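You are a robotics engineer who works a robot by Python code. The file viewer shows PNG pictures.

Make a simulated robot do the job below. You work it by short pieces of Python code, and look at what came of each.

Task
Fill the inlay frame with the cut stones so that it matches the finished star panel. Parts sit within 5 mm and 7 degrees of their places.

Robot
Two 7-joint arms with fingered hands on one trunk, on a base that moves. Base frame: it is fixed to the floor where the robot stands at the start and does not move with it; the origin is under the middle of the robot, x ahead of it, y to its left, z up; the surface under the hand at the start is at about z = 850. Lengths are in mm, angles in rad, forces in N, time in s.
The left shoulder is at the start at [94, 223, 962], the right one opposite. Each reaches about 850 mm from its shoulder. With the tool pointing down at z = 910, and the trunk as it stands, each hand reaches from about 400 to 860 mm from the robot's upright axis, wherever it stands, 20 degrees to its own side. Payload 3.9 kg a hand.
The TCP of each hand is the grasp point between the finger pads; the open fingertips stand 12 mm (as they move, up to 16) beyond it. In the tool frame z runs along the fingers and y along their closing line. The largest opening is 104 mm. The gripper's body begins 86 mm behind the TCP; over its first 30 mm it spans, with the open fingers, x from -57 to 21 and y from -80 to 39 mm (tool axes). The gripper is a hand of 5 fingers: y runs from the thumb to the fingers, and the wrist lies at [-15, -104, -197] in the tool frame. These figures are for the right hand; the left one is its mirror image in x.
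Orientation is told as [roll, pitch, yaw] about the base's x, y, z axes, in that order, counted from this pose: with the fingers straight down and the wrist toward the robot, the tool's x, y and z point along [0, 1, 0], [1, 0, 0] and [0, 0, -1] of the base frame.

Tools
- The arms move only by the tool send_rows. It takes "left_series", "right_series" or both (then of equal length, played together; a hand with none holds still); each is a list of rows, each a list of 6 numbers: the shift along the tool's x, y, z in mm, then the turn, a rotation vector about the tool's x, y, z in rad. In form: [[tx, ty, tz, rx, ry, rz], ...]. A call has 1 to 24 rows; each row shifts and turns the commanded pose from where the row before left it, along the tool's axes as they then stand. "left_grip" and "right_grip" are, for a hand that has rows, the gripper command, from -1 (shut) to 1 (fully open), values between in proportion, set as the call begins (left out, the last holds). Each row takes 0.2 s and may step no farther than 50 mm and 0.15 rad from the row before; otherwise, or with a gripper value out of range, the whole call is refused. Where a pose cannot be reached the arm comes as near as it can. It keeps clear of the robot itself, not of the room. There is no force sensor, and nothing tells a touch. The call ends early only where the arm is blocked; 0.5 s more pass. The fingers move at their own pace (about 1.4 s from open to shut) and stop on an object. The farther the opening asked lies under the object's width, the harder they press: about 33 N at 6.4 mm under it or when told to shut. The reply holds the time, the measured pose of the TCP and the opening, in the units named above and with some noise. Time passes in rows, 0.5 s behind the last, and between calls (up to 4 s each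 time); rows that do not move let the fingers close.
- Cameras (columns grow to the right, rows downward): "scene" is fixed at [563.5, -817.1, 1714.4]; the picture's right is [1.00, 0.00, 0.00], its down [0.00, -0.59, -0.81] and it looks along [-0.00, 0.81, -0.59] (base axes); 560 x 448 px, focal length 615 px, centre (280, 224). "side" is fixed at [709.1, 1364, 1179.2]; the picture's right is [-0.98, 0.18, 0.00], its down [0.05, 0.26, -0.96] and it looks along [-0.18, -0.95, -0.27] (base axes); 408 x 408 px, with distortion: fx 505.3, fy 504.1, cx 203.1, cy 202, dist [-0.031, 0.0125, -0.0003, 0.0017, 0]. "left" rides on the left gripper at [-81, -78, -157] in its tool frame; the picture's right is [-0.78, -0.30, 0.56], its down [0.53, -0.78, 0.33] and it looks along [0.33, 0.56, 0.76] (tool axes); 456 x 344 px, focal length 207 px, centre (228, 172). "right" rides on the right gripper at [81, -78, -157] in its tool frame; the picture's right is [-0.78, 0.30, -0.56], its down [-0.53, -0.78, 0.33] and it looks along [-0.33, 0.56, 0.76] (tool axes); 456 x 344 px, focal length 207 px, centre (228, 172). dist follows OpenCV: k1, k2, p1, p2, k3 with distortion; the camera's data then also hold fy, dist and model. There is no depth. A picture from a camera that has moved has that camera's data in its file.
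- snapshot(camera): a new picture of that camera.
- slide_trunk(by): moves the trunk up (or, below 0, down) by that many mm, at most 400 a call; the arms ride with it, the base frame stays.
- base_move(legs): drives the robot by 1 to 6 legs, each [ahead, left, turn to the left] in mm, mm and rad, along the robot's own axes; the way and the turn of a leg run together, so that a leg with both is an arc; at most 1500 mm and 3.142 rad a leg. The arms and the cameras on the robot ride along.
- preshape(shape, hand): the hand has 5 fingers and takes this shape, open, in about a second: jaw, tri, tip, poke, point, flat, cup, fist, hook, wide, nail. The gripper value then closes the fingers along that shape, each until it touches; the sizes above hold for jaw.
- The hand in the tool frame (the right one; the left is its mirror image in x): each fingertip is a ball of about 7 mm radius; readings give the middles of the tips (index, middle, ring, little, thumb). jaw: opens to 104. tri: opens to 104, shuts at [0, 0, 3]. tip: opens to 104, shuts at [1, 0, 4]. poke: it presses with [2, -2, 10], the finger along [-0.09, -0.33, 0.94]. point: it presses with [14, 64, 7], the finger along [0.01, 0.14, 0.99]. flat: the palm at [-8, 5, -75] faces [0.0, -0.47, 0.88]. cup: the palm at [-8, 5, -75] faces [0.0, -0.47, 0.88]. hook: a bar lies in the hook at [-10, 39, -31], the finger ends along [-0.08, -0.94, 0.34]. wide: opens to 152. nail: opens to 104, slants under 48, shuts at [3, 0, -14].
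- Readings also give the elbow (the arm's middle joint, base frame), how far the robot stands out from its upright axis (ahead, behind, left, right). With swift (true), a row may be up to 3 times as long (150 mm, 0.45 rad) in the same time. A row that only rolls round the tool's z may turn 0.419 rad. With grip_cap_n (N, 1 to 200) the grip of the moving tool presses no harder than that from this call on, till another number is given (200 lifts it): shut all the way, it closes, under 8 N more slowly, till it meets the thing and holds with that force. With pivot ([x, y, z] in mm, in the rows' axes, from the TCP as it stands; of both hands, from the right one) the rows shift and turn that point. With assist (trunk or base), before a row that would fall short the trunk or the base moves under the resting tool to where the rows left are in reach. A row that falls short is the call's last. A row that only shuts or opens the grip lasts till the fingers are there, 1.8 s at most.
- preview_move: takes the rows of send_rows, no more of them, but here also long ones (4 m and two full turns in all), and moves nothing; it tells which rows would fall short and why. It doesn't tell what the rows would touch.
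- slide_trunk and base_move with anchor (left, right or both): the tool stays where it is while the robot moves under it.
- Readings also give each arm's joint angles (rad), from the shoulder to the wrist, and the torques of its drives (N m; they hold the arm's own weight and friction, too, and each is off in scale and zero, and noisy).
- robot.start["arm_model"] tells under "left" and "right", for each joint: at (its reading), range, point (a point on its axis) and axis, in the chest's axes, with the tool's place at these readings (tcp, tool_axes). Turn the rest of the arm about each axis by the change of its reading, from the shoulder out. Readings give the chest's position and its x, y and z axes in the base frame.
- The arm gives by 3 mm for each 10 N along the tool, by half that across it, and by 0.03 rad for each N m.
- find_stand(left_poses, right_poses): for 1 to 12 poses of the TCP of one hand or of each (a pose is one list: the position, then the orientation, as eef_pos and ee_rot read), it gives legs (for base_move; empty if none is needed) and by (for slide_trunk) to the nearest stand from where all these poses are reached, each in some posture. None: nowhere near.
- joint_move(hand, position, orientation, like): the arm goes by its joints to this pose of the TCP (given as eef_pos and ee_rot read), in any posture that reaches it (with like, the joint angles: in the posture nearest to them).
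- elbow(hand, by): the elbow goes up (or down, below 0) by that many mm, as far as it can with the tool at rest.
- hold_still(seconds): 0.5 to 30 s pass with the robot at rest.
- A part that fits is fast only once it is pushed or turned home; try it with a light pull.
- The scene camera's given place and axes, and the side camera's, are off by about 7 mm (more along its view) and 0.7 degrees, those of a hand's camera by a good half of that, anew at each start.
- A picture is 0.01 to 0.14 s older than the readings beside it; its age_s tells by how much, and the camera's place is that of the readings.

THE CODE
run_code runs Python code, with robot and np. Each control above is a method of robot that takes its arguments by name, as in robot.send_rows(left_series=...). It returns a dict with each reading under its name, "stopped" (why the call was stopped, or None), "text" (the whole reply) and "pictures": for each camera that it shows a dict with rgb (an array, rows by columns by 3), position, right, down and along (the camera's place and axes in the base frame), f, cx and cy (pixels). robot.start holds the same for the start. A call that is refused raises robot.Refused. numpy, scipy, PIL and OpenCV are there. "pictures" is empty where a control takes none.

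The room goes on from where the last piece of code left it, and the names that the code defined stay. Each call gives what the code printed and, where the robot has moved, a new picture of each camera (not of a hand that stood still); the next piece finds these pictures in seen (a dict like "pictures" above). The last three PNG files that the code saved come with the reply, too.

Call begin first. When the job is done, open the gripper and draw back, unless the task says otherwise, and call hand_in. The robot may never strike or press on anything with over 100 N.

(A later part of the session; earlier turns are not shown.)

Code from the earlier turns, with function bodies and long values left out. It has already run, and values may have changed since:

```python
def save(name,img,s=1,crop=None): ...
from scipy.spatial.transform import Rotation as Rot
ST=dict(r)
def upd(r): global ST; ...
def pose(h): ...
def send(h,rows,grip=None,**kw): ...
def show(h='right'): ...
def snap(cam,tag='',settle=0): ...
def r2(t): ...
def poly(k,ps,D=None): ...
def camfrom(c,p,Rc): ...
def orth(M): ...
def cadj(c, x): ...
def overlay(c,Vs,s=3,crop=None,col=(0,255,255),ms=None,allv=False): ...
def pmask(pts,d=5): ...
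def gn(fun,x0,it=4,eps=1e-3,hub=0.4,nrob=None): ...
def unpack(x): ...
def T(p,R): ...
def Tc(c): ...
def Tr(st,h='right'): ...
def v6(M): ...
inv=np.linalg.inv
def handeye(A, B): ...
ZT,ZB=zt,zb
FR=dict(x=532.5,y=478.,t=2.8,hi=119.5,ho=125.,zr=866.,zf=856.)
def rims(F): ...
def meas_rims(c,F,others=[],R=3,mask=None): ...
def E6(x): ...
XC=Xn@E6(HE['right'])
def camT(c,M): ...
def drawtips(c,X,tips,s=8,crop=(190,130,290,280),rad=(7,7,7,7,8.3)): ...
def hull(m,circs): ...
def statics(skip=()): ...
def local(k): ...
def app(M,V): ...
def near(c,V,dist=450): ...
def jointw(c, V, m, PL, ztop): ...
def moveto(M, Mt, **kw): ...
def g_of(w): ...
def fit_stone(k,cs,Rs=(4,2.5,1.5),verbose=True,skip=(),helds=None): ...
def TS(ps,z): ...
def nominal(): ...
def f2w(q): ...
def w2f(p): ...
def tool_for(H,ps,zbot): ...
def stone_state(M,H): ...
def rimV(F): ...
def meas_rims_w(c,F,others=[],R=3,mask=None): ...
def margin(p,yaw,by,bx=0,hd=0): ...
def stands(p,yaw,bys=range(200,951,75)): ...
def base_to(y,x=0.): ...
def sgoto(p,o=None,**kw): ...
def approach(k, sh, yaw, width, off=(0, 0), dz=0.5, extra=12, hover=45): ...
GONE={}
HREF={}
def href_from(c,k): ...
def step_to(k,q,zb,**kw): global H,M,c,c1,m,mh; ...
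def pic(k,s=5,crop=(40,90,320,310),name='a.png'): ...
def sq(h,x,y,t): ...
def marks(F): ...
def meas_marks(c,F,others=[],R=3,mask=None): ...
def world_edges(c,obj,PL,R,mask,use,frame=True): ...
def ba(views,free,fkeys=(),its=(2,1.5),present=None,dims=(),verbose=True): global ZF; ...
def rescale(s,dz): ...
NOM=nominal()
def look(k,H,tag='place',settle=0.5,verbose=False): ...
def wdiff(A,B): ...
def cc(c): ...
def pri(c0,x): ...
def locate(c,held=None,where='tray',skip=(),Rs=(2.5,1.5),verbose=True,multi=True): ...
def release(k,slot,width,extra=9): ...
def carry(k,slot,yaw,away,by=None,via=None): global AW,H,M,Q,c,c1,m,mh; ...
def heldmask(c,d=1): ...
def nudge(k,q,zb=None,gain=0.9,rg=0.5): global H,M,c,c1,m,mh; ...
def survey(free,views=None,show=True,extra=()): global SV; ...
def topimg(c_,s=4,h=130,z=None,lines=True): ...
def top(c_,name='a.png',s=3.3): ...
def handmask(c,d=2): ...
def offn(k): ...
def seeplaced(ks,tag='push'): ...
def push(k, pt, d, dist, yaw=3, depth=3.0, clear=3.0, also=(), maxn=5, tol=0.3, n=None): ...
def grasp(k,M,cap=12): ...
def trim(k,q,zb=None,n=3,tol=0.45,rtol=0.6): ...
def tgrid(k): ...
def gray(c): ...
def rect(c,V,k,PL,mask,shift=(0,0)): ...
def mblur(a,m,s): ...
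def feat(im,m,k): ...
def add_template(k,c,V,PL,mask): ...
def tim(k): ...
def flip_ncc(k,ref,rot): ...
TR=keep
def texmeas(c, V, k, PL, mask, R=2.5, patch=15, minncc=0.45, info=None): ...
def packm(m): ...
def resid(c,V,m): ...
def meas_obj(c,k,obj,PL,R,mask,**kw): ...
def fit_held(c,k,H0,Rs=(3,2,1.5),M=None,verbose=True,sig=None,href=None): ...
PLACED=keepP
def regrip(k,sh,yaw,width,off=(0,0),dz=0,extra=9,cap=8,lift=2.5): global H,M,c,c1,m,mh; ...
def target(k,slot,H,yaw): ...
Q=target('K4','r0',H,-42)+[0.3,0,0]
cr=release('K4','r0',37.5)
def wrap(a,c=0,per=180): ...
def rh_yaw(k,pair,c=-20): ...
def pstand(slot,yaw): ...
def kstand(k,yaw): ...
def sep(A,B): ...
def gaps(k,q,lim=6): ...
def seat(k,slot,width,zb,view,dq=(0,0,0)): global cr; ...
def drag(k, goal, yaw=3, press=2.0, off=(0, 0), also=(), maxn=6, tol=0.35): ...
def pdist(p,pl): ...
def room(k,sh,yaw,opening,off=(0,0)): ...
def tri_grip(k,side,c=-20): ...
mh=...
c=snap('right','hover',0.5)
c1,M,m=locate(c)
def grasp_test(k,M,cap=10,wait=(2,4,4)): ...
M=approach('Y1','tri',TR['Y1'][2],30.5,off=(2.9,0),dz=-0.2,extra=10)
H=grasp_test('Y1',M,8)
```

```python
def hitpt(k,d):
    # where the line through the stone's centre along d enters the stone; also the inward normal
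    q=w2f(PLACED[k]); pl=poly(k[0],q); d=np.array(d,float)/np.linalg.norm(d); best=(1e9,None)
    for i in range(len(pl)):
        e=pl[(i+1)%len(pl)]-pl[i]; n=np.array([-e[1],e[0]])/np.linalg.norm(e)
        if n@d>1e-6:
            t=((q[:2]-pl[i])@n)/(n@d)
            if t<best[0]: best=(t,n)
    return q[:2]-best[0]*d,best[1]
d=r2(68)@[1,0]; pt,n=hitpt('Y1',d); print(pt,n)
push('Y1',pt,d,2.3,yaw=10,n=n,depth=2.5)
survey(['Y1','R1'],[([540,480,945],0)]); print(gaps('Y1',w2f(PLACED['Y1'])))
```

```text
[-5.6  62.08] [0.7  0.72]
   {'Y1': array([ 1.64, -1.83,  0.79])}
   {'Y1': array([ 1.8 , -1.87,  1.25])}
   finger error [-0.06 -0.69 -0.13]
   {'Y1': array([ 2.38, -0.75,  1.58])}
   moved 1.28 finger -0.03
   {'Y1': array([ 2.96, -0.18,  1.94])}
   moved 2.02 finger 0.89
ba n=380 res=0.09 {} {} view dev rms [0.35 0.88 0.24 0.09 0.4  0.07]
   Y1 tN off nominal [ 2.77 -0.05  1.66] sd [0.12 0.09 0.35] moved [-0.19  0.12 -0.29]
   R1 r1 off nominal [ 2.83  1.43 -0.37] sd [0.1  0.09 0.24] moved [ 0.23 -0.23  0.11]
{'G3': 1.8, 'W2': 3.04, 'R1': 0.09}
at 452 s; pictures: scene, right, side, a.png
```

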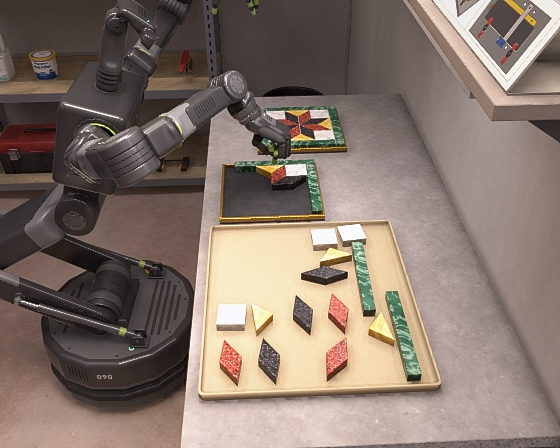

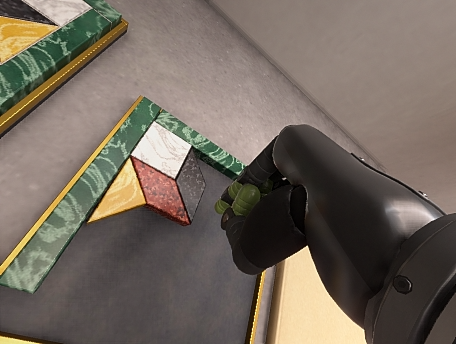

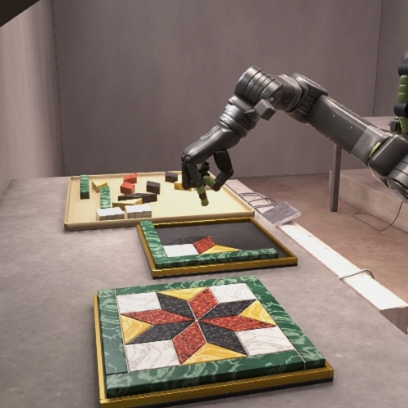

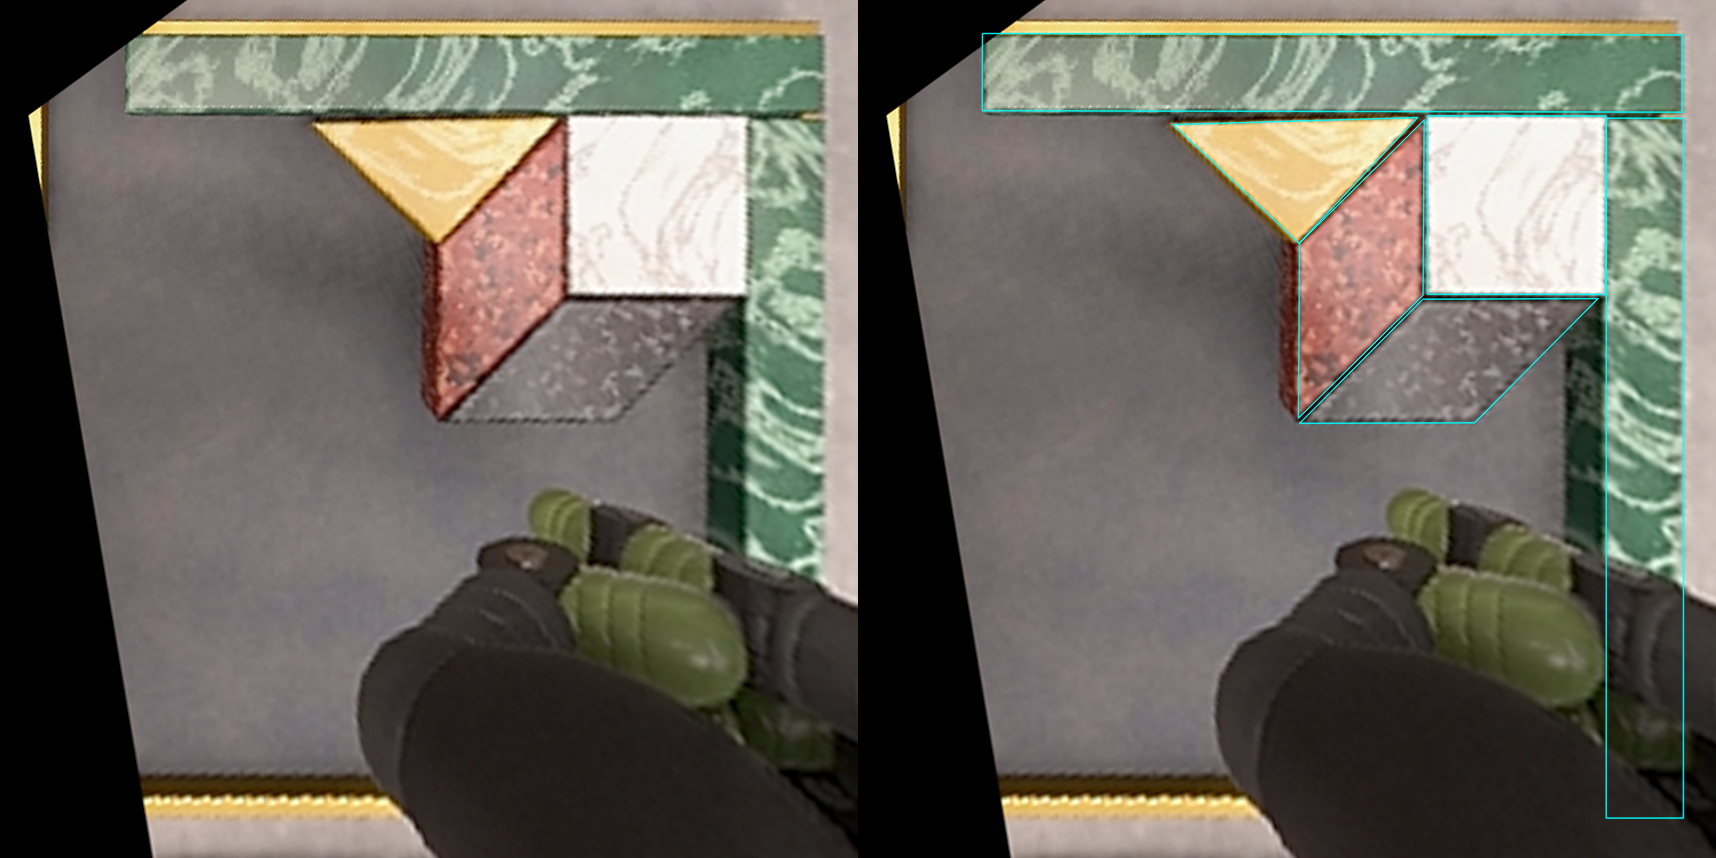

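```python
for k in ('K1','K2','K3','R2','R3','R4'):
    for pair in 'AB':
        y=rh_yaw(k,pair,-40); rm=room(k,'tip',y,47); print(k,pair,round(y),{n:v[:2] for n,v in rm.items()},kstand(k,y))
print('r2',pstand('r2',3),pstand('r2',48))
```

```text
K1 A -111 {'thumb': ('Y3', 2.9), 'nail': ('Y3', 1.0), 'index': ('R2', 33.6)} {0: -0.38, 75: -0.24, 150: -0.12, 225: -0.04, 300: 0.02, 375: 0.08, 450: 0.12, 525: 0.14, 600: 0.17, 675: -0.01}
K1 B -66 {'thumb': ('Y3', -0.5), 'nail': ('Y3', 1.3), 'index': ('R2', 27.8)} {0: -0.24, 75: -0.1, 150: 0.2, 225: 0.32, 300: 0.33, 375: 0.36, 450: 0.36, 525: 0.41, 600: 0.48, 675: 0.54}
K2 A -7 {'thumb': ('Y2', 20.7), 'nail': ('Y2', 18.3), 'index': ('R2', 12.1)} {0: 0.56, 75: 0.63, 150: 0.66, 225: 0.65, 300: 0.69, 375: 0.67, 450: 0.44, 525: 0.19, 600: -0.09, 675: -0.28}
K2 B 38 {'thumb': ('Y2', 27.4), 'nail': ('Y2', 27.2), 'index': ('R2', 21.2)} {0: 0.47, 75: 0.36, 150: 0.2, 225: 0.02, 300: -0.19, 375: -0.27, 450: -0.38, 525: -0.55, 600: -0.63, 675: -0.76}
K3 A -8 {'thumb': ('R4', 10.2), 'nail': ('R4', 7.3), 'index': ('R3', 65.4)} {0: 0.54, 75: 0.46, 150: 0.44, 225: 0.48, 300: 0.57, 375: 0.37, 450: 0.12, 525: -0.08, 600: -0.22, 675: -0.36}
K3 B 37 {'thumb': ('R4', 18.0), 'nail': ('R4', 16.3), 'index': ('Y2', 61.7)} {0: 0.49, 75: 0.28, 150: 0.05, 225: -0.18, 300: -0.25, 375: -0.4, 450: -0.54, 525: -0.68, 600: -0.82, 675: -0.29}
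R2 A -11 {'thumb': ('K2', 10.5), 'nail': ('K2', 8.0), 'index': ('G2', 13.5)} {0: 0.45, 75: 0.65, 150: 0.69, 225: 0.71, 300: 0.73, 375: 0.66, 450: 0.45, 525: 0.2, 600: -0.11, 675: -0.22}
R2 B 34 {'thumb': ('K2', 17.0), 'nail': ('K2', 15.2), 'index': ('G2', 16.7)} {0: 0.32, 75: 0.24, 150: 0.11, 225: -0.14, 300: -0.23, 375: -0.34, 450: -0.39, 525: -0.52, 600: -0.6, 675: -0.71}
R3 A -47 {'thumb': ('K2', 39.2), 'nail': ('K2', 36.2), 'index': ('R2', 82.4)} {0: 0.45, 75: 0.44, 150: 0.48, 225: 0.52, 300: 0.55, 375: 0.62, 450: 0.68, 525: 0.42, 600: -0.32, 675: -0.26}
R3 B -2 {'thumb': ('K2', 56.6), 'nail': ('K2', 58.0), 'index': ('R2', 61.9)} {0: 0.73, 75: 0.73, 150: 0.74, 225: 0.57, 300: 0.35, 375: 0.1, 450: -0.17, 525: -0.31, 600: -0.37, 675: -0.53}
R4 A -5 {'thumb': ('K3', 73.1), 'nail': ('W1', 76.7), 'index': ('K3', 12.2)} {0: 0.29, 75: 0.21, 150: 0.2, 225: 0.25, 300: 0.37, 375: 0.3, 450: 0.04, 525: -0.14, 600: -0.33, 675: -0.43}
R4 B 40 {'thumb': ('K3', 68.0), 'nail': ('K3', 75.7), 'index': ('K3', 21.9)} {0: 0.33, 75: 0.31, 150: 0.08, 225: -0.27, 300: -0.27, 375: -0.43, 450: -0.58, 525: 0.18, 600: -0.0, 675: -0.21}
r2 {375: 0.31, 450: 0.54, 525: 0.58, 600: 0.45, 675: 0.37, 750: 0.36, 825: 0.41} {375: 0.51, 450: 0.56, 525: 0.45, 600: 0.29, 675: 0.1, 750: -0.22, 825: -0.32}
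at 452 s; pictures: none, as the robot has not moved
```

```python
def fetch_rh(k,pair,slot,yaw,away,b1,b2,c_=-20):
    global M,H
    pp,RR=pose('right'); by=ST['robot x, y, heading'][1]
    if abs(by-b1)>25: sgoto([560,by-180,960],0); base_to(b1)
    M=approach(k,'tip',rh_yaw(k,pair,c_),37.5,dz=0.2,extra=11)
    H=grasp(k,M,9)
    assert ST['right_opening']>28
    carry(k,slot,yaw,away,by=b2 if abs(b2-b1)>25 else None,via=([560,b1-160,945],0) if abs(b2-b1)>25 else None); print(gaps(k,stone_state(M,H)[0]))
fetch_rh('K2','A','r2',3,[-2.5,-1.0],440,440)
```

```text
base [-2.1, 439.9, 0.008]
 located n=337 res=0.16 dev [ 0.67  0.34 -0.2 ] [ 0.21 -0.21  0.18] tool [599.74  31.62 918.12] [ 0.01 -0.12 -7.25]
 located n=315 res=0.17 dev [ 0.4  -0.17 -0.19] [ 0.23 -0.02  0.41] tool [602.06  29.92 890.1 ] [ 0.02 -0.08 -7.25]
 fit K2 [600.92  29.52 105.31] moved [-0.03 -0.04  0.11] n 63 res 0.09 sd [0.06 0.07 0.17]
  error in tool axes [ 0.32 -0.58 -0.73 -2.21  0.29  0.92]
  error in tool axes [ 0.09 -0.6  -0.38 -2.27  0.18  0.82]
 held n=32 tex=16 res=0.07 change since closing [-0.02 -0.99 -0.    0.06  0.01 -1.78] top centre [-0.11 -0.39  0.58] tilt [ 0.13 -0.01]
33.2 [[0.1, 23.7, 4.2], [-9.2, -2.7, -58.9], [-24.6, -5.0, -65.5], [-37.4, -4.7, -69.9], [-0.1, -25.2, 3.3]]
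 held n=33 tex=16 res=0.06 change since closing [ 0.04 -0.07 -0.05  5.33  6.3   2.81] top centre [-0.09 -0.45  0.53] tilt [0.44 0.35]
 target [-18.34  48.27 112.5 ] tool yaw 2.8
 held n=33 tex=16 res=0.05 change since closing [ 0.02  0.12 -0.05  0.36  6.37  2.48] top centre [-0.11 -0.27  0.53] tilt [0.15 0.36]
 located n=172 res=0.15 dev [ 0.29  0.85 -0.51] [-0.34  0.19 -0.19] tool [509.73 523.05 904.45] [-0.32 -0.49  2.75]
  stone in frame [-19.64  46.63 112.48] bottom 29.2 tilt [-0.34 -0.05] | in tool [-0.11 -0.27  0.53] [0.15 0.36] open 33.2
  stone in frame [-21.33  47.66 112.7 ] bottom 23.4 tilt [ 0.12 -0.17] | in tool [-0.1  -0.26  0.55] [0.1  0.56] open 33.2
{'G3': 3.61, 'R1': 5.74, 'Y1': 3.61}
at 479 s; pictures: scene, right, left, side, b.png, a.png
```

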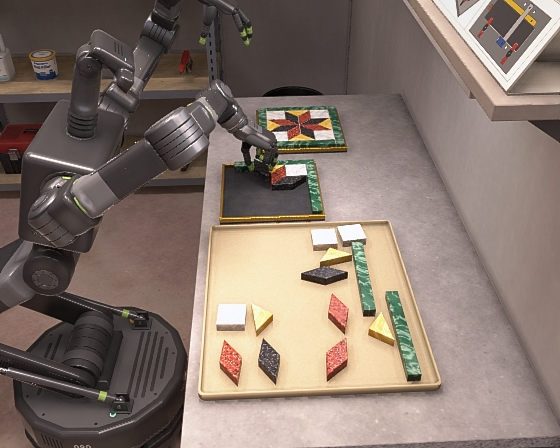

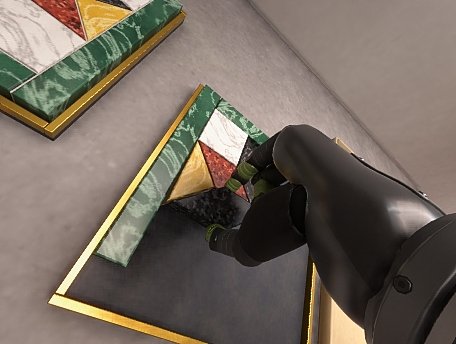

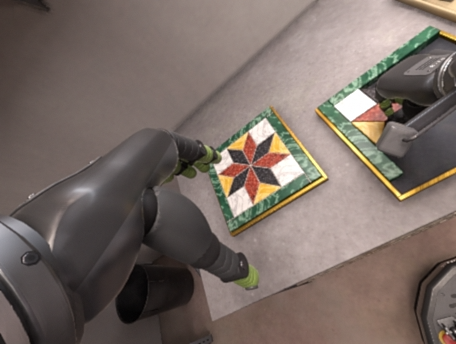

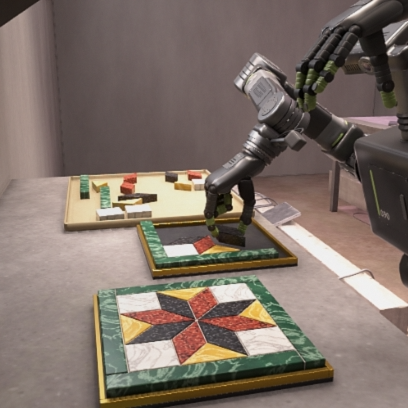

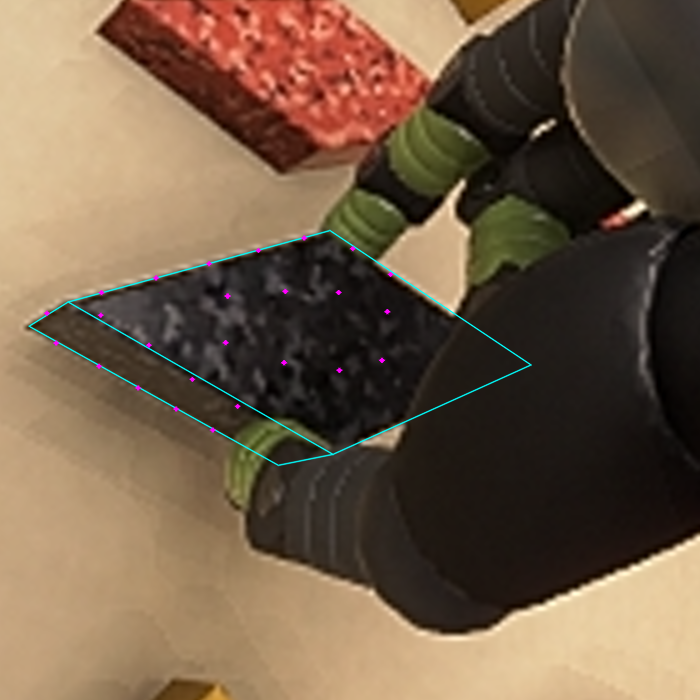

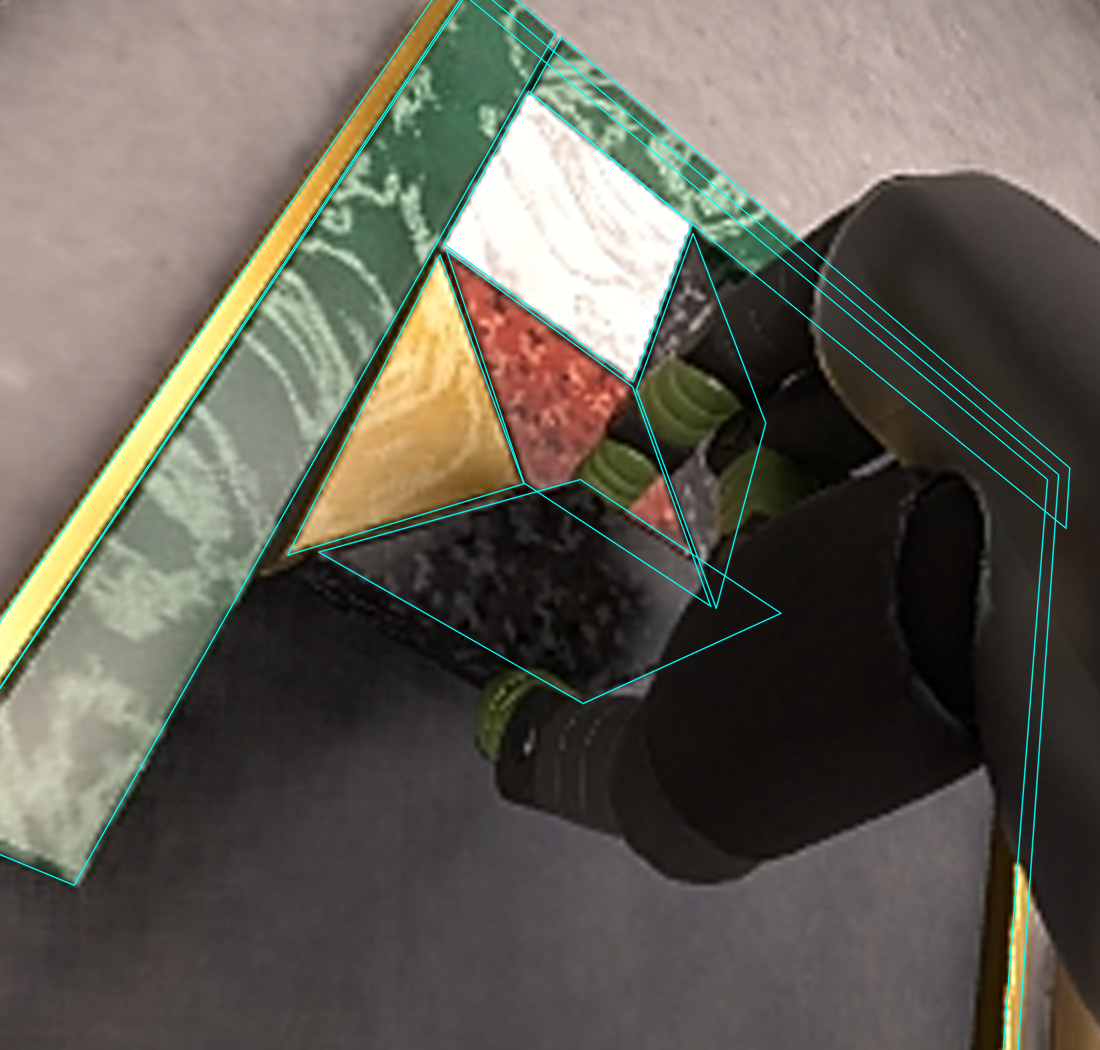

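```python
seat('K2','r2',37.5,12.6,([540,460,945],0),dq=(0.4,-0.5,0))
```

```text
gaps now {'G3': 3.61, 'R1': 5.74, 'Y1': 3.61} at target {'G3': 3.43, 'K4': 2.83, 'R1': 2.5, 'Y1': 1.0}
  stone in frame [-21.18  46.05 112.69] bottom 12.3 tilt [ 0.16 -0.1 ] | in tool [-0.15 -0.27  0.58] [0.12 0.43] open 33.2
 gaps now {'G3': 5.22, 'K4': 5.93, 'R1': 5.6, 'Y1': 4.65}
  stone in frame [-18.47  47.57 112.69] bottom 12.6 tilt [0.16 0.39] | in tool [-0.21 -0.59  0.66] [0.07 0.52] open 33.2
  stone in frame [-17.41  47.63 112.22] bottom 13.0 tilt [-0.24  0.31] | in tool [-0.16 -0.56  0.66] [0.17 0.13] open 33.2
  stone in frame [-17.48  47.5  112.67] bottom 12.5 tilt [-0.15 -0.  ] | in tool [-0.18 -0.57  0.67] [0.15 0.5 ] open 33.2
  stone in frame [-18.52  48.83 112.45] bottom 12.5 tilt [ 0.45 -0.41] | in tool [-0.18 -0.58  0.66] [0.2  0.46] open 33.2
  stone in frame [-17.57  47.68 112.63] bottom 12.3 tilt [-0.15  0.3 ] | in tool [-0.16 -0.6   0.69] [0.15 0.39] open 33.4
 gaps now {'G3': 3.56, 'K4': 2.36, 'R1': 2.03, 'Y1': 0.9}
ba n=480 res=0.12 {} {} view dev rms [0.06 0.07 0.2  0.78 0.42 0.01]
   K2 r2 off nominal [-0.33  1.06 -0.42] sd [0.08 0.08 0.19] moved [-2.31  0.43 -0.55]
released at [1.97 0.51 0.13] gaps {'G3': 2.84, 'K4': 5.1, 'R1': 4.71, 'Y1': 1.73}
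at 491 s; pictures: scene, right, side, a.png
```

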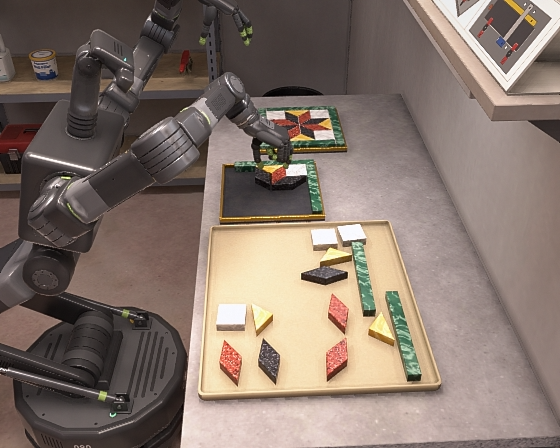

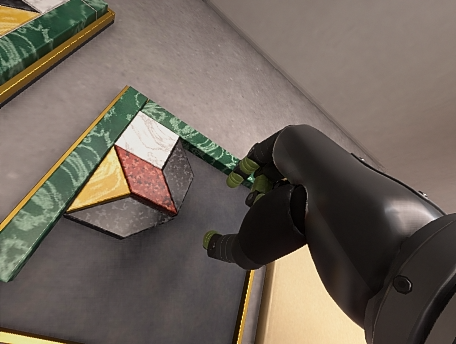

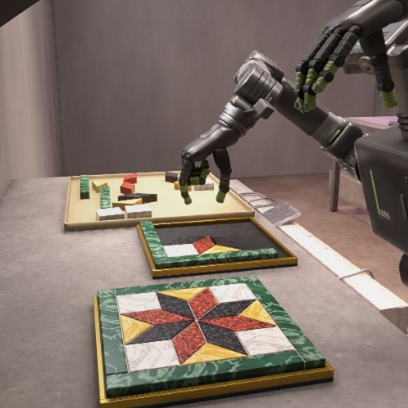

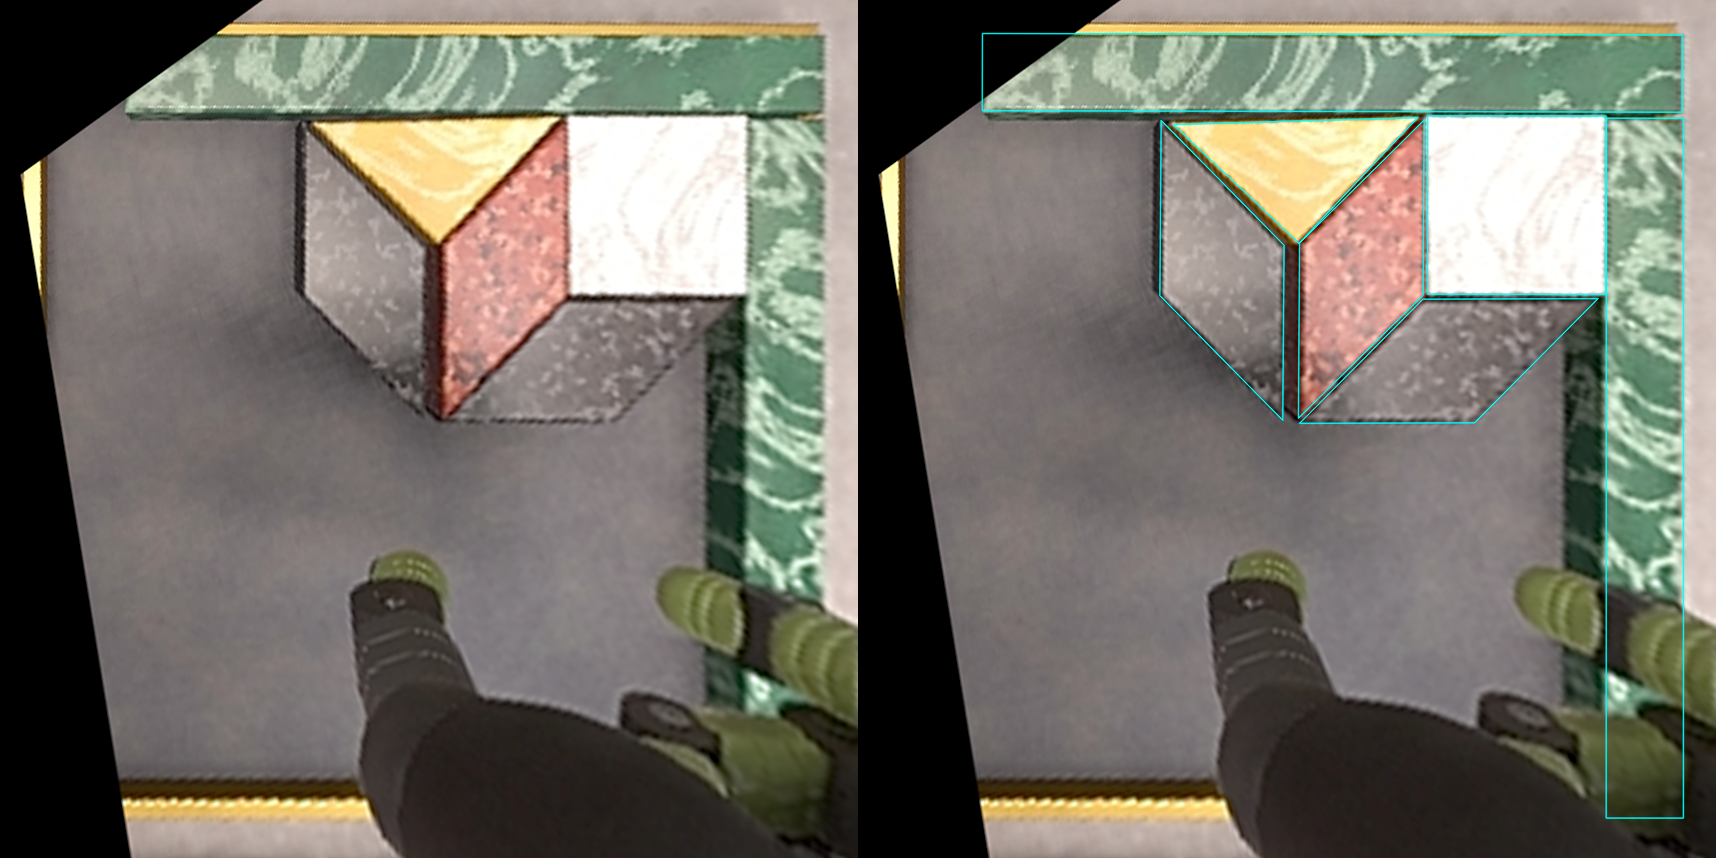

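```python
def fix(k,ang,dist,view,also=(),yaw=3,shift=0.):
    d=r2(ang)@[1,0]; pt,n=hitpt(k,d); pt=pt+shift*np.array([-n[1],n[0]])
    fc=pt-n*7.3-d*3; print(' finger room',{m_:round(pdist(fc,poly(m_[0],w2f(v)))-7.3,1) for m_,v in PLACED.items() if m_!=k and pdist(fc,poly(m_[0],w2f(v)))<20},'rim',round(FR['hi']-np.abs(fc).max()-7.3,1))
    push(k,pt,d,dist,yaw=yaw,n=n,depth=2.0,tol=0.5)
    survey([k]+list(also),[view]); print(gaps(k,w2f(PLACED[k])))
fix('K2',0,1.8,([540,460,945],0),also=('Y1',))
```

```text
finger room {} rim 63.5
   {'K2': array([ 0.04,  1.01, -0.73])}
   {'K2': array([ 0.16,  0.96, -0.46])}
   finger error [ 0.09  0.22 -0.78]
   {'K2': array([ 0.79,  0.97, -0.63])}
   moved 0.74 finger 0.30
   {'K2': array([3.51, 1.06, 0.87])}
   moved 3.46 finger 1.62
ba n=482 res=0.13 {} {} view dev rms [0.31 0.46 0.01 0.02 0.78 1.03]
   K2 r2 off nominal [3.08 1.32 0.6 ] sd [0.09 0.09 0.25] moved [-0.44  0.23 -0.27]
   Y1 tN off nominal [2.88 0.04 1.46] sd [0.12 0.08 0.33] moved [ 0.1   0.1  -0.19]
{'G3': 2.92, 'K4': 1.72, 'R1': 0.55, 'Y1': 0.16}
at 505 s; pictures: scene, right, side, a.png
```

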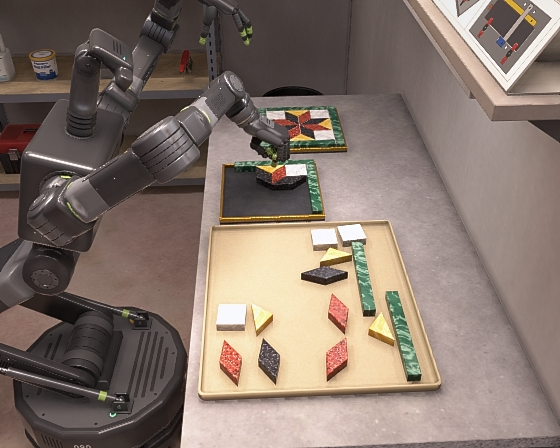

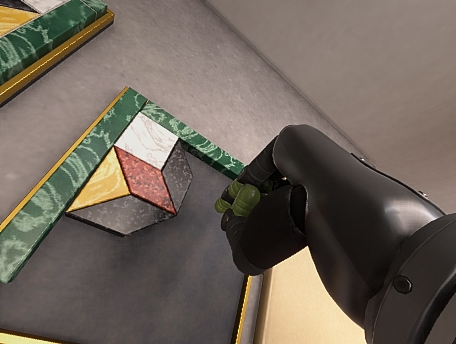

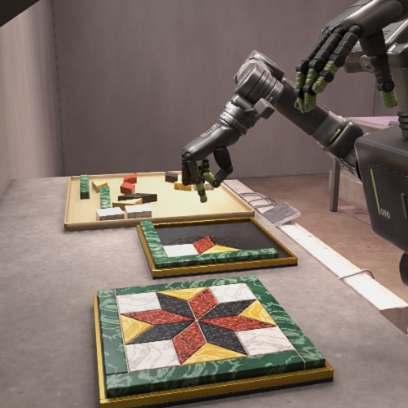

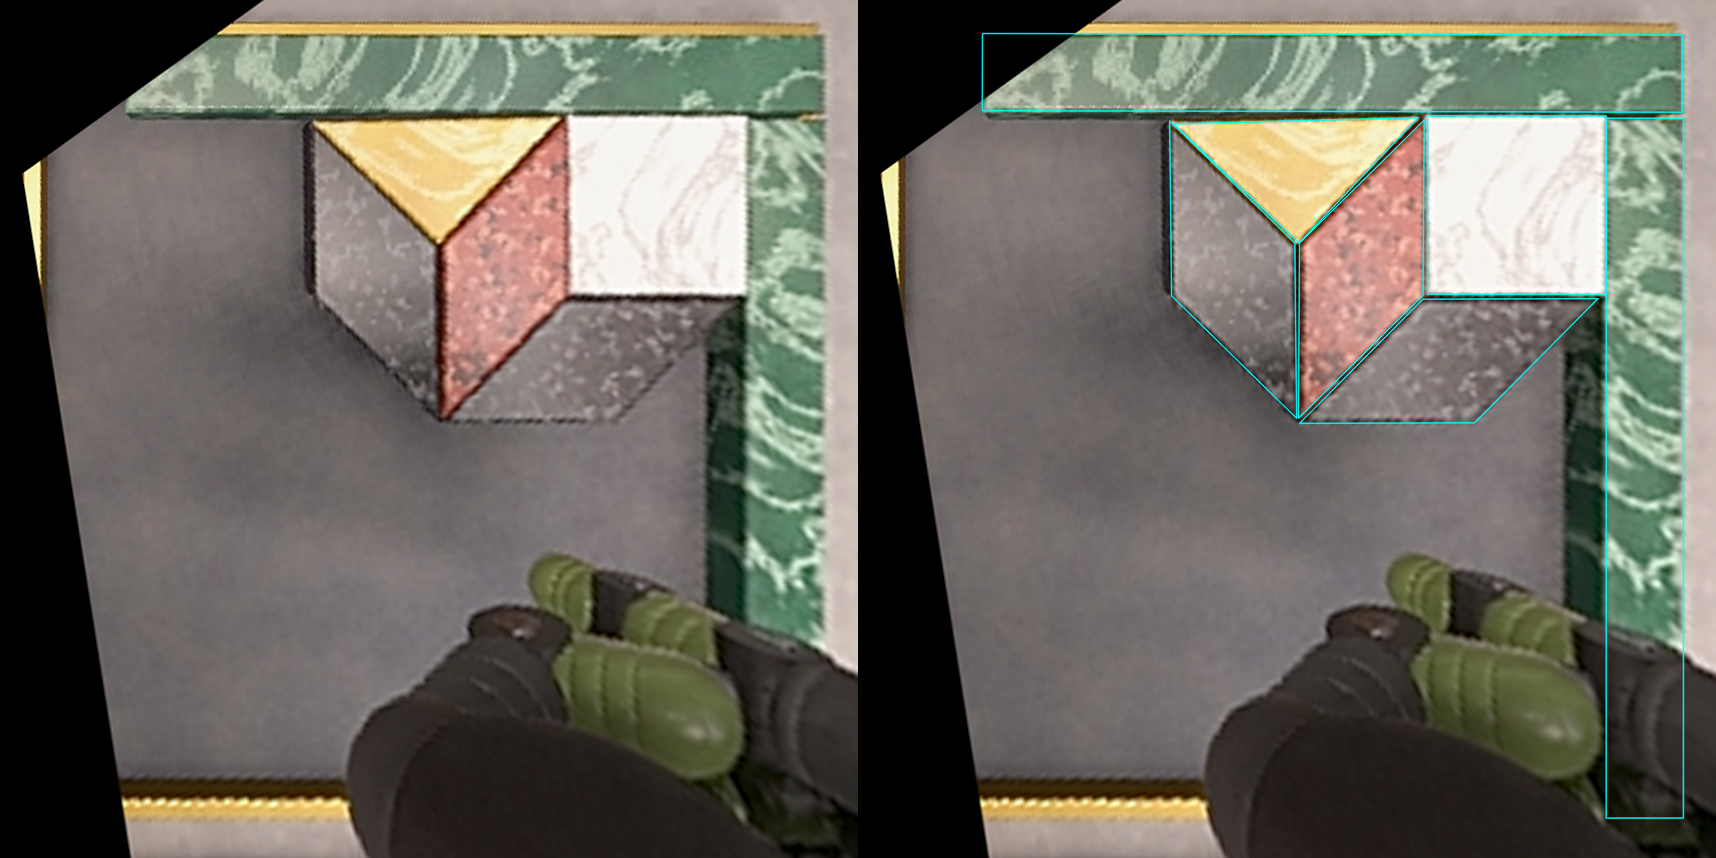

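```python
yw=TR['W3'][2]-90
for o in (-8,-12,-15): print(o,room('W3','tip',yw,64,(o,0)))
print(kstand('W3',yw),pstand('sNW',3))
sgoto([600,350,960],-30)
M=approach('W3','tip',yw,54,off=(-14,0),dz=-1.5,extra=10)
```

```text
-8 {'thumb': ('W4', 34.6, 'self', 4.8, [644.0, 306.0]), 'nail': ('W4', 38.2, 'self', 13.0, [644.0, 312.0]), 'index': ('Y3', 6.4, 'self', 4.7, [650.0, 227.0])}
-12 {'thumb': ('W4', 38.5, 'self', 4.8, [640.0, 306.0]), 'nail': ('W4', 42.1, 'self', 13.0, [640.0, 311.0]), 'index': ('Y3', 9.9, 'self', 4.7, [646.0, 226.0])}
-15 {'thumb': ('W4', 41.5, 'self', 4.8, [637.0, 305.0]), 'nail': ('W4', 45.0, 'self', 13.0, [637.0, 311.0]), 'index': ('Y3', 12.5, 'self', 4.7, [643.0, 226.0])}
{0: -0.6, 75: -0.44, 150: -0.29, 225: -0.14, 300: -0.0, 375: 0.17, 450: 0.22, 525: 0.26, 600: 0.27, 675: 0.29} {375: 0.25, 450: 0.48, 525: 0.47, 600: 0.32, 675: 0.23, 750: 0.2, 825: 0.24}
 located n=203 res=0.12 dev [ 0.55  2.16 -0.4 ] [ 0.08 -0.15 -0.15] tool [641.51 266.34 917.39] [  0.48   0.1  -86.06]
 located n=214 res=0.16 dev [ 0.79  2.22 -1.52] [-0.6  -0.48  0.11] tool [641.41 265.28 889.75] [ -0.15   0.03 -85.96]
 fit W3 [655.19 266.11   4.14] moved [-0.07 -0.09  0.03] n 77 res 0.10 sd [0.06 0.06 0.18]
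  error in tool axes [ 0.52 -0.12  0.41  1.45 -2.74  2.31]
at 514 s; pictures: scene, right, side, a.png
```

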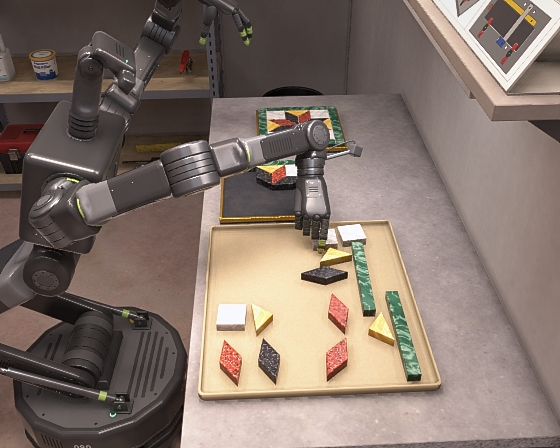

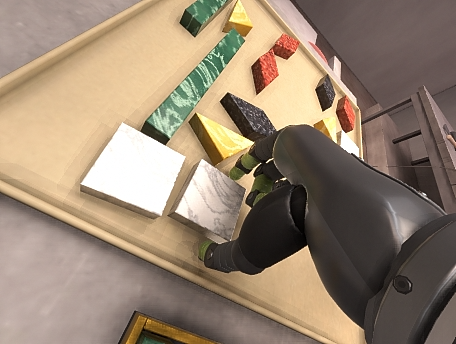

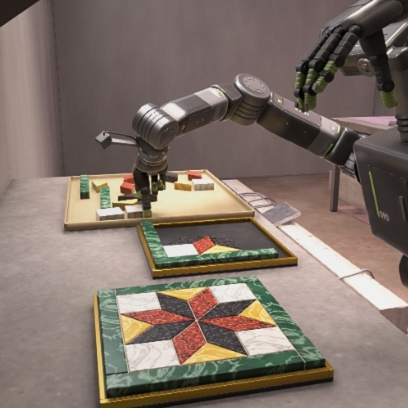

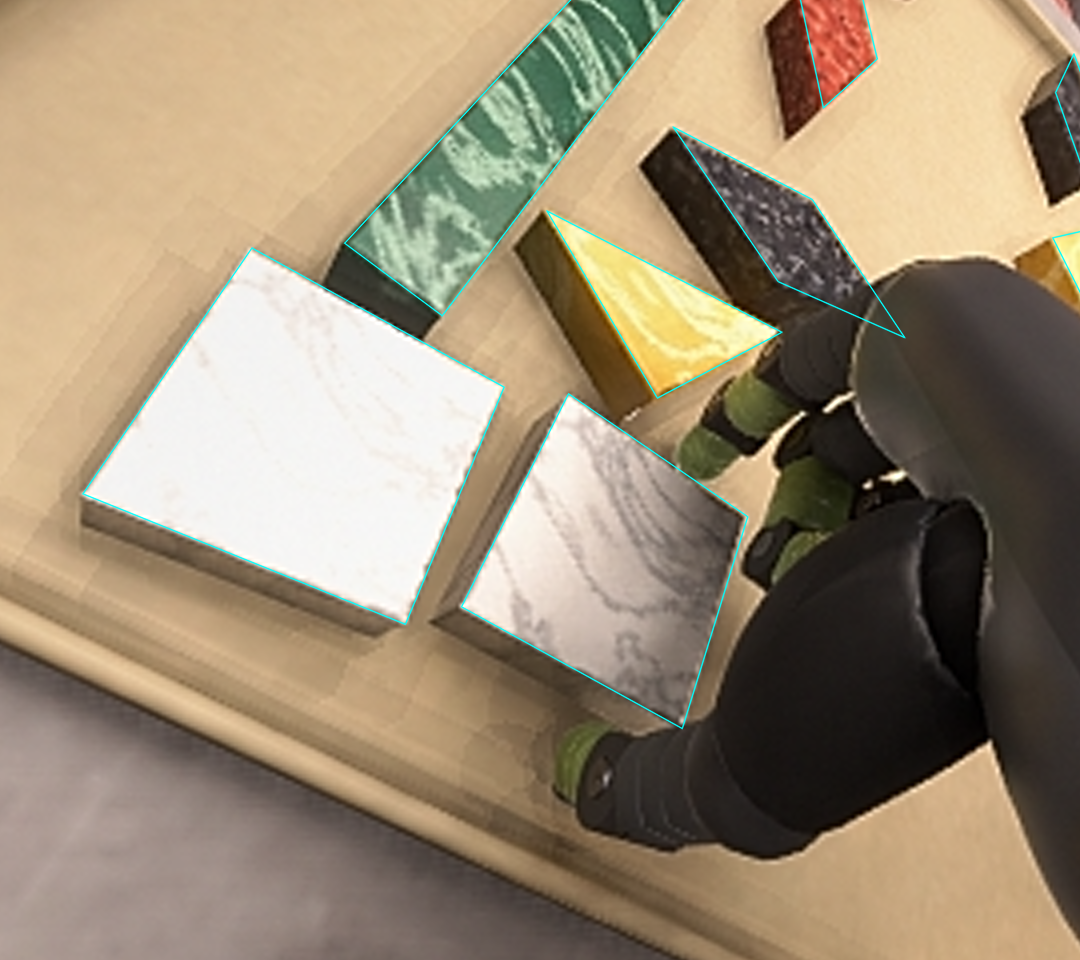

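```python
def slide(k,M,dxy,dyaw=0,cap=8,width=54,up=0.6):
    send('right',[[0]*6],grip=-1,grip_cap_n=cap); upd(robot.hold_still(seconds=0.5))
    Hs=inv(M)@TS(TR[k],ZT); Mt=T(M[:3,3]+[dxy[0],dxy[1],up],Rot.from_euler('z',dyaw,degrees=True).as_matrix()@M[:3,:3])
    moveto(M,Mt,step=8,rstep=0.08); send('right',[[0]*6],grip=g_of(width+10)); upd(robot.hold_still(seconds=0.5))
    S_=Mt@Hs; TR[k]=np.r_[S_[:2,3],np.degrees(np.arctan2(S_[1,0],S_[0,0]))]
    send('right',[[0,0,-7,0,0,0]]*7); c=snap('right','hover',0.5); c1,M2,m=locate(c,skip=(k,)); fit_stone(k,[c],Rs=(5,3,1.5)); return c1
slide('W3',M,(-90,-12))
sgoto([565,254,930],0)
M=approach('W3','tri',wrap(TR['W3'][2],0,90),54,dz=0.3,extra=11)
H=grasp('W3',M,10)
assert ST['right_opening']>44
carry('W3','sNW',3,[-2.5,-2.0]); print(gaps('W3',stone_state(M,H)[0]))
```

```text
located n=214 res=0.13 dev [ 0.12  1.57 -0.65] [-0.07 -0.04 -0.25] tool [551.03 253.39 922.07] [ -0.24   0.03 -85.95]
 fit W3 [564.03 254.01   4.56] moved [-1.16 -0.1   0.42] n 38 res 0.10 sd [0.09 0.08 0.25]
 located n=76 res=0.13 dev [-0.32  1.39 -0.38] [ 0.07 -0.34  0.14] tool [563.7  256.87 919.28] [-0.15 -0.05  4.68]
 located n=77 res=0.13 dev [-0.    1.12 -0.39] [-0.14 -0.3  -0.17] tool [563.83 252.68 890.71] [ 0.28 -0.13  4.63]
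 fit W3 [564.   254.01   4.58] moved [-0.03 -0.    0.02] n 67 res 0.14 sd [0.07 0.06 0.2 ]
  error in tool axes [-0.1  -0.62  0.29  1.74 -5.54 -0.1 ]
  error in tool axes [ 0.39  0.26  0.18  2.3   3.46 -1.47]
 held n=48 tex=26 res=0.14 change since closing [ 0.02 -0.26 -0.    0.01  0.04  2.08] top centre [-0.37 -0.52  0.12] tilt [-0.13 -0.2 ]
47.9 [[8.8, 30.3, 3.9], [-8.9, 31.1, 3.8], [-24.7, -5.0, -65.0], [-38.0, -5.9, -70.1], [0.3, -32.4, 2.4]]
 held n=48 tex=26 res=0.12 change since closing [ 0.26 -0.19 -0.11  1.82 -9.35 -2.82] top centre [-0.09 -0.71 -0.  ] tilt [-0.03 -0.73]
 target [-65.5  67.8   0. ] tool yaw 2.8
 held n=48 tex=26 res=0.10 change since closing [ 0.1  -0.21  0.06  1.77 29.62  2.81] top centre [-0.37 -0.73  0.19] tilt [-0.03  1.5 ]
 located n=148 res=0.15 dev [ 0.02  0.84 -0.55] [-0.38 -0.1   0.15] tool [461.68 539.77 904.96] [ 0.75 -0.27  2.46]
  stone in frame [-67.28  65.4   -0.69] bottom 30.0 tilt [-0.2  -2.26] | in tool [-0.37 -0.73  0.19] [-0.03  1.5 ] open 47.1
  stone in frame [-68.79  65.45   0.03] bottom 23.5 tilt [-0.    0.07] | in tool [-0.36 -0.71  0.22] [0.04 1.62] open 47.1
{'G3': 4.0}
at 546 s; pictures: scene, right, side, b.png, a.png
```

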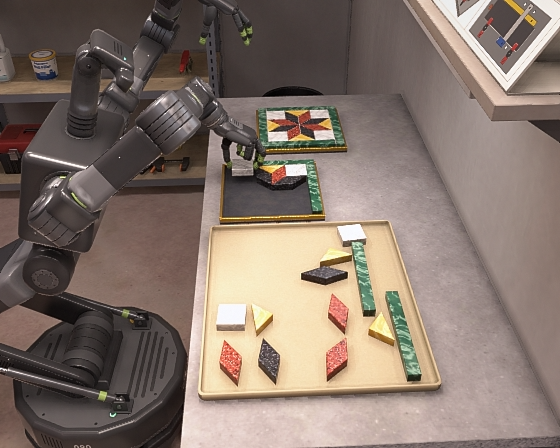

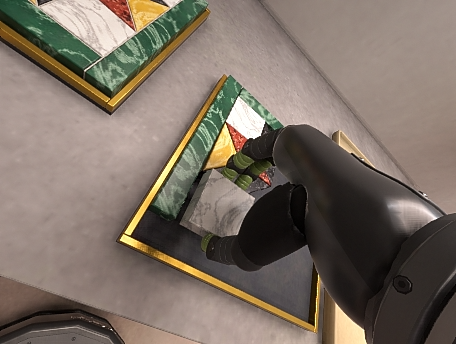

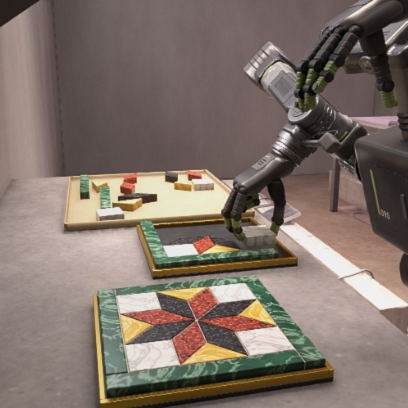

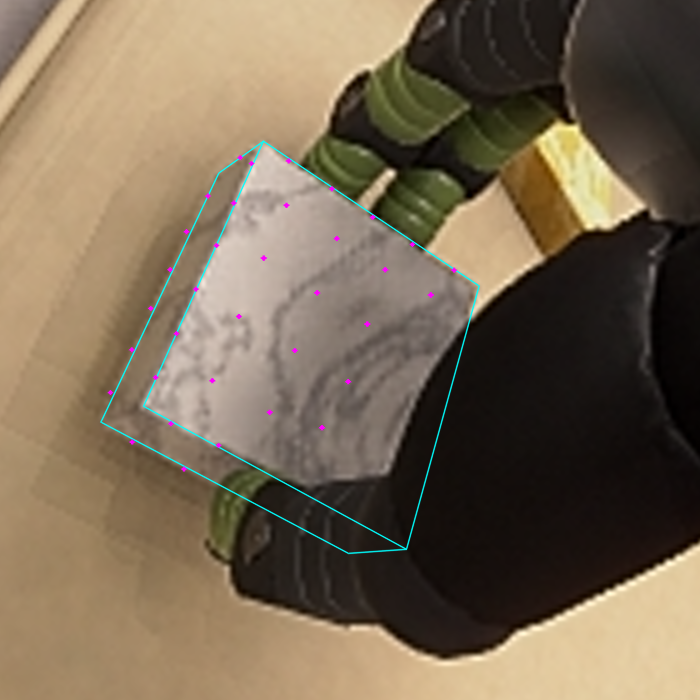

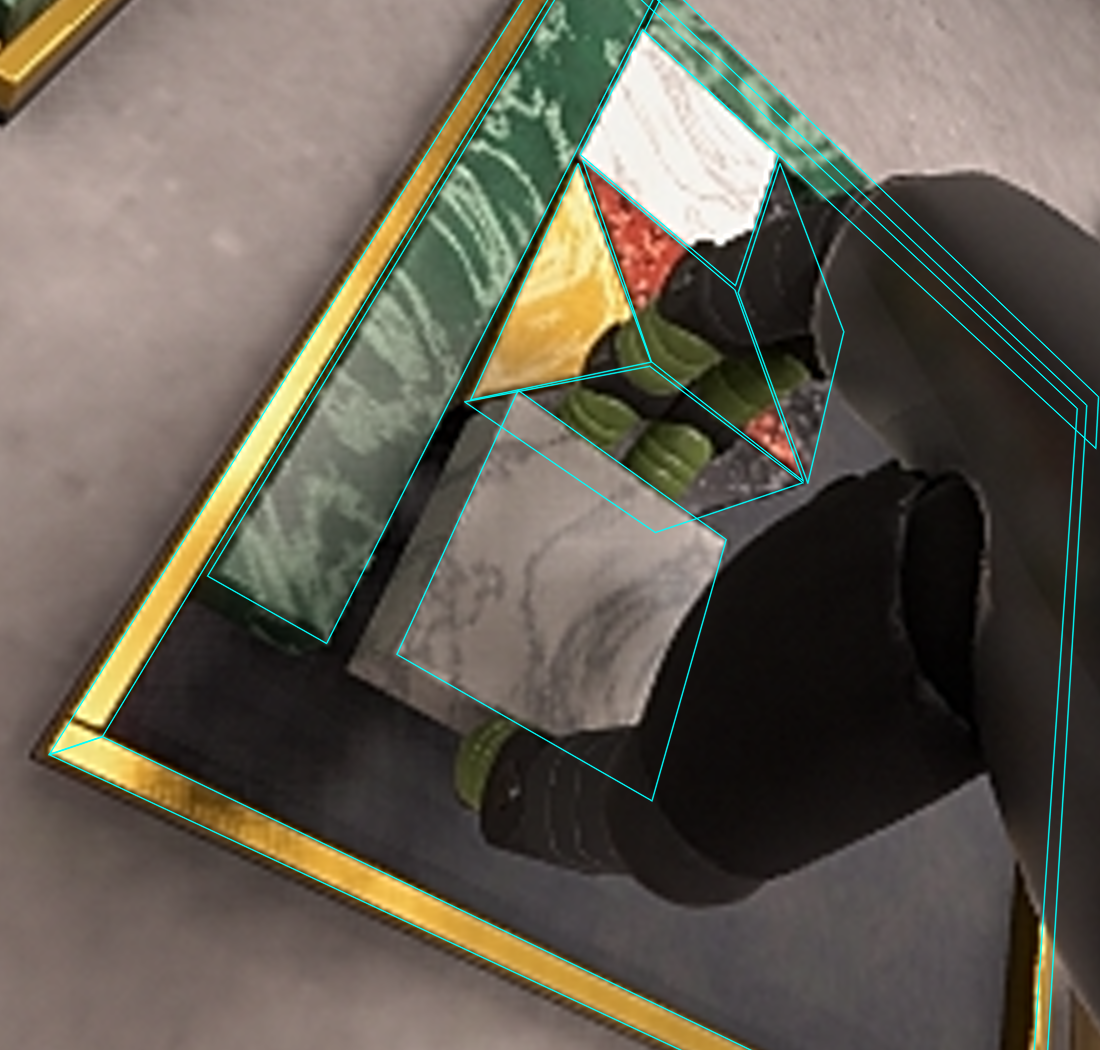

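```python
def seat(k,slot,width,zb,view,dq=(0,0,0),soft=4,also=()):
    global cr,c,c1,M,H,m,mh
    Qq=Q+np.array(dq,float); q0=stone_state(M,H)[0]; print(' gaps now',gaps(k,q0),'at target',gaps(k,Qq))
    assert min(gaps(k,q0,99).values())>0.8
    step_to(k,Q+AW,zb+0.7,step=3); print(' gaps now',gaps(k,stone_state(M,H)[0]))
    nudge(k,Qq,zb)
    if soft:
        send('right',[[0]*6]*3,grip=-1,grip_cap_n=soft); c,c1,M,H,m,mh=look(k,H)
    trim(k,Qq,n=3,tol=0.6,rtol=0.9)
    q_rel=stone_state(M,H)[0]; print(' gaps now',gaps(k,q_rel))
    cr=release(k,slot,width,extra=8)
    survey([k]+list(also),[view]); e=q_rel-NOM[slot]; e[2]=wrap(e[2],0,90); print('released at',e,'gaps',gaps(k,w2f(PLACED[k])))
seat('W3','sNW',54,13.3,([520,460,945],0),dq=(0.8,0.2,0))
```

```text
gaps now {'G3': 4.0} at target {'G3': 1.46, 'Y1': 3.21, 'K2': 1.98}
  stone in frame [-67.74  65.71   0.74] bottom 13.9 tilt [-0.01  0.18] | in tool [-0.67 -0.7   0.16] [0.02 1.54] open 46.8
 gaps now {'G3': 3.41, 'K2': 5.25}
  stone in frame [-64.29  68.4    0.74] bottom 13.1 tilt [0.01 0.49] | in tool [-0.72 -0.64  0.21] [0.04 1.24] open 46.8
  stone in frame [-64.63  68.6    0.22] bottom 12.9 tilt [-0.36  0.55] | in tool [-0.6  -0.94  0.36] [-0.33  1.16] open 48.8
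  stone in frame [-64.74  68.7    0.04] bottom 13.2 tilt [0.17 0.58] | in tool [-0.58 -0.93  0.33] [-0.37  0.69] open 48.8
  stone in frame [-64.68  67.88  -0.16] bottom 13.6 tilt [-0.16 -0.56] | in tool [-0.57 -0.98  0.28] [-0.28  1.37] open 48.8
 gaps now {'G3': 1.62, 'Y1': 3.12, 'K2': 1.89}
ba n=464 res=0.11 {} {} view dev rms [0.5  0.18 0.78 0.2  0.04 0.  ]
   W3 sNW off nominal [ 0.58  1.75 -0.21] sd [0.08 0.08 0.19] moved [-1.47  0.51 -0.05]
released at [ 2.02  1.18 -0.16] gaps {'G3': 1.02, 'Y1': 4.54, 'K2': 3.31}
at 558 s; pictures: scene, right, side, a.png
```

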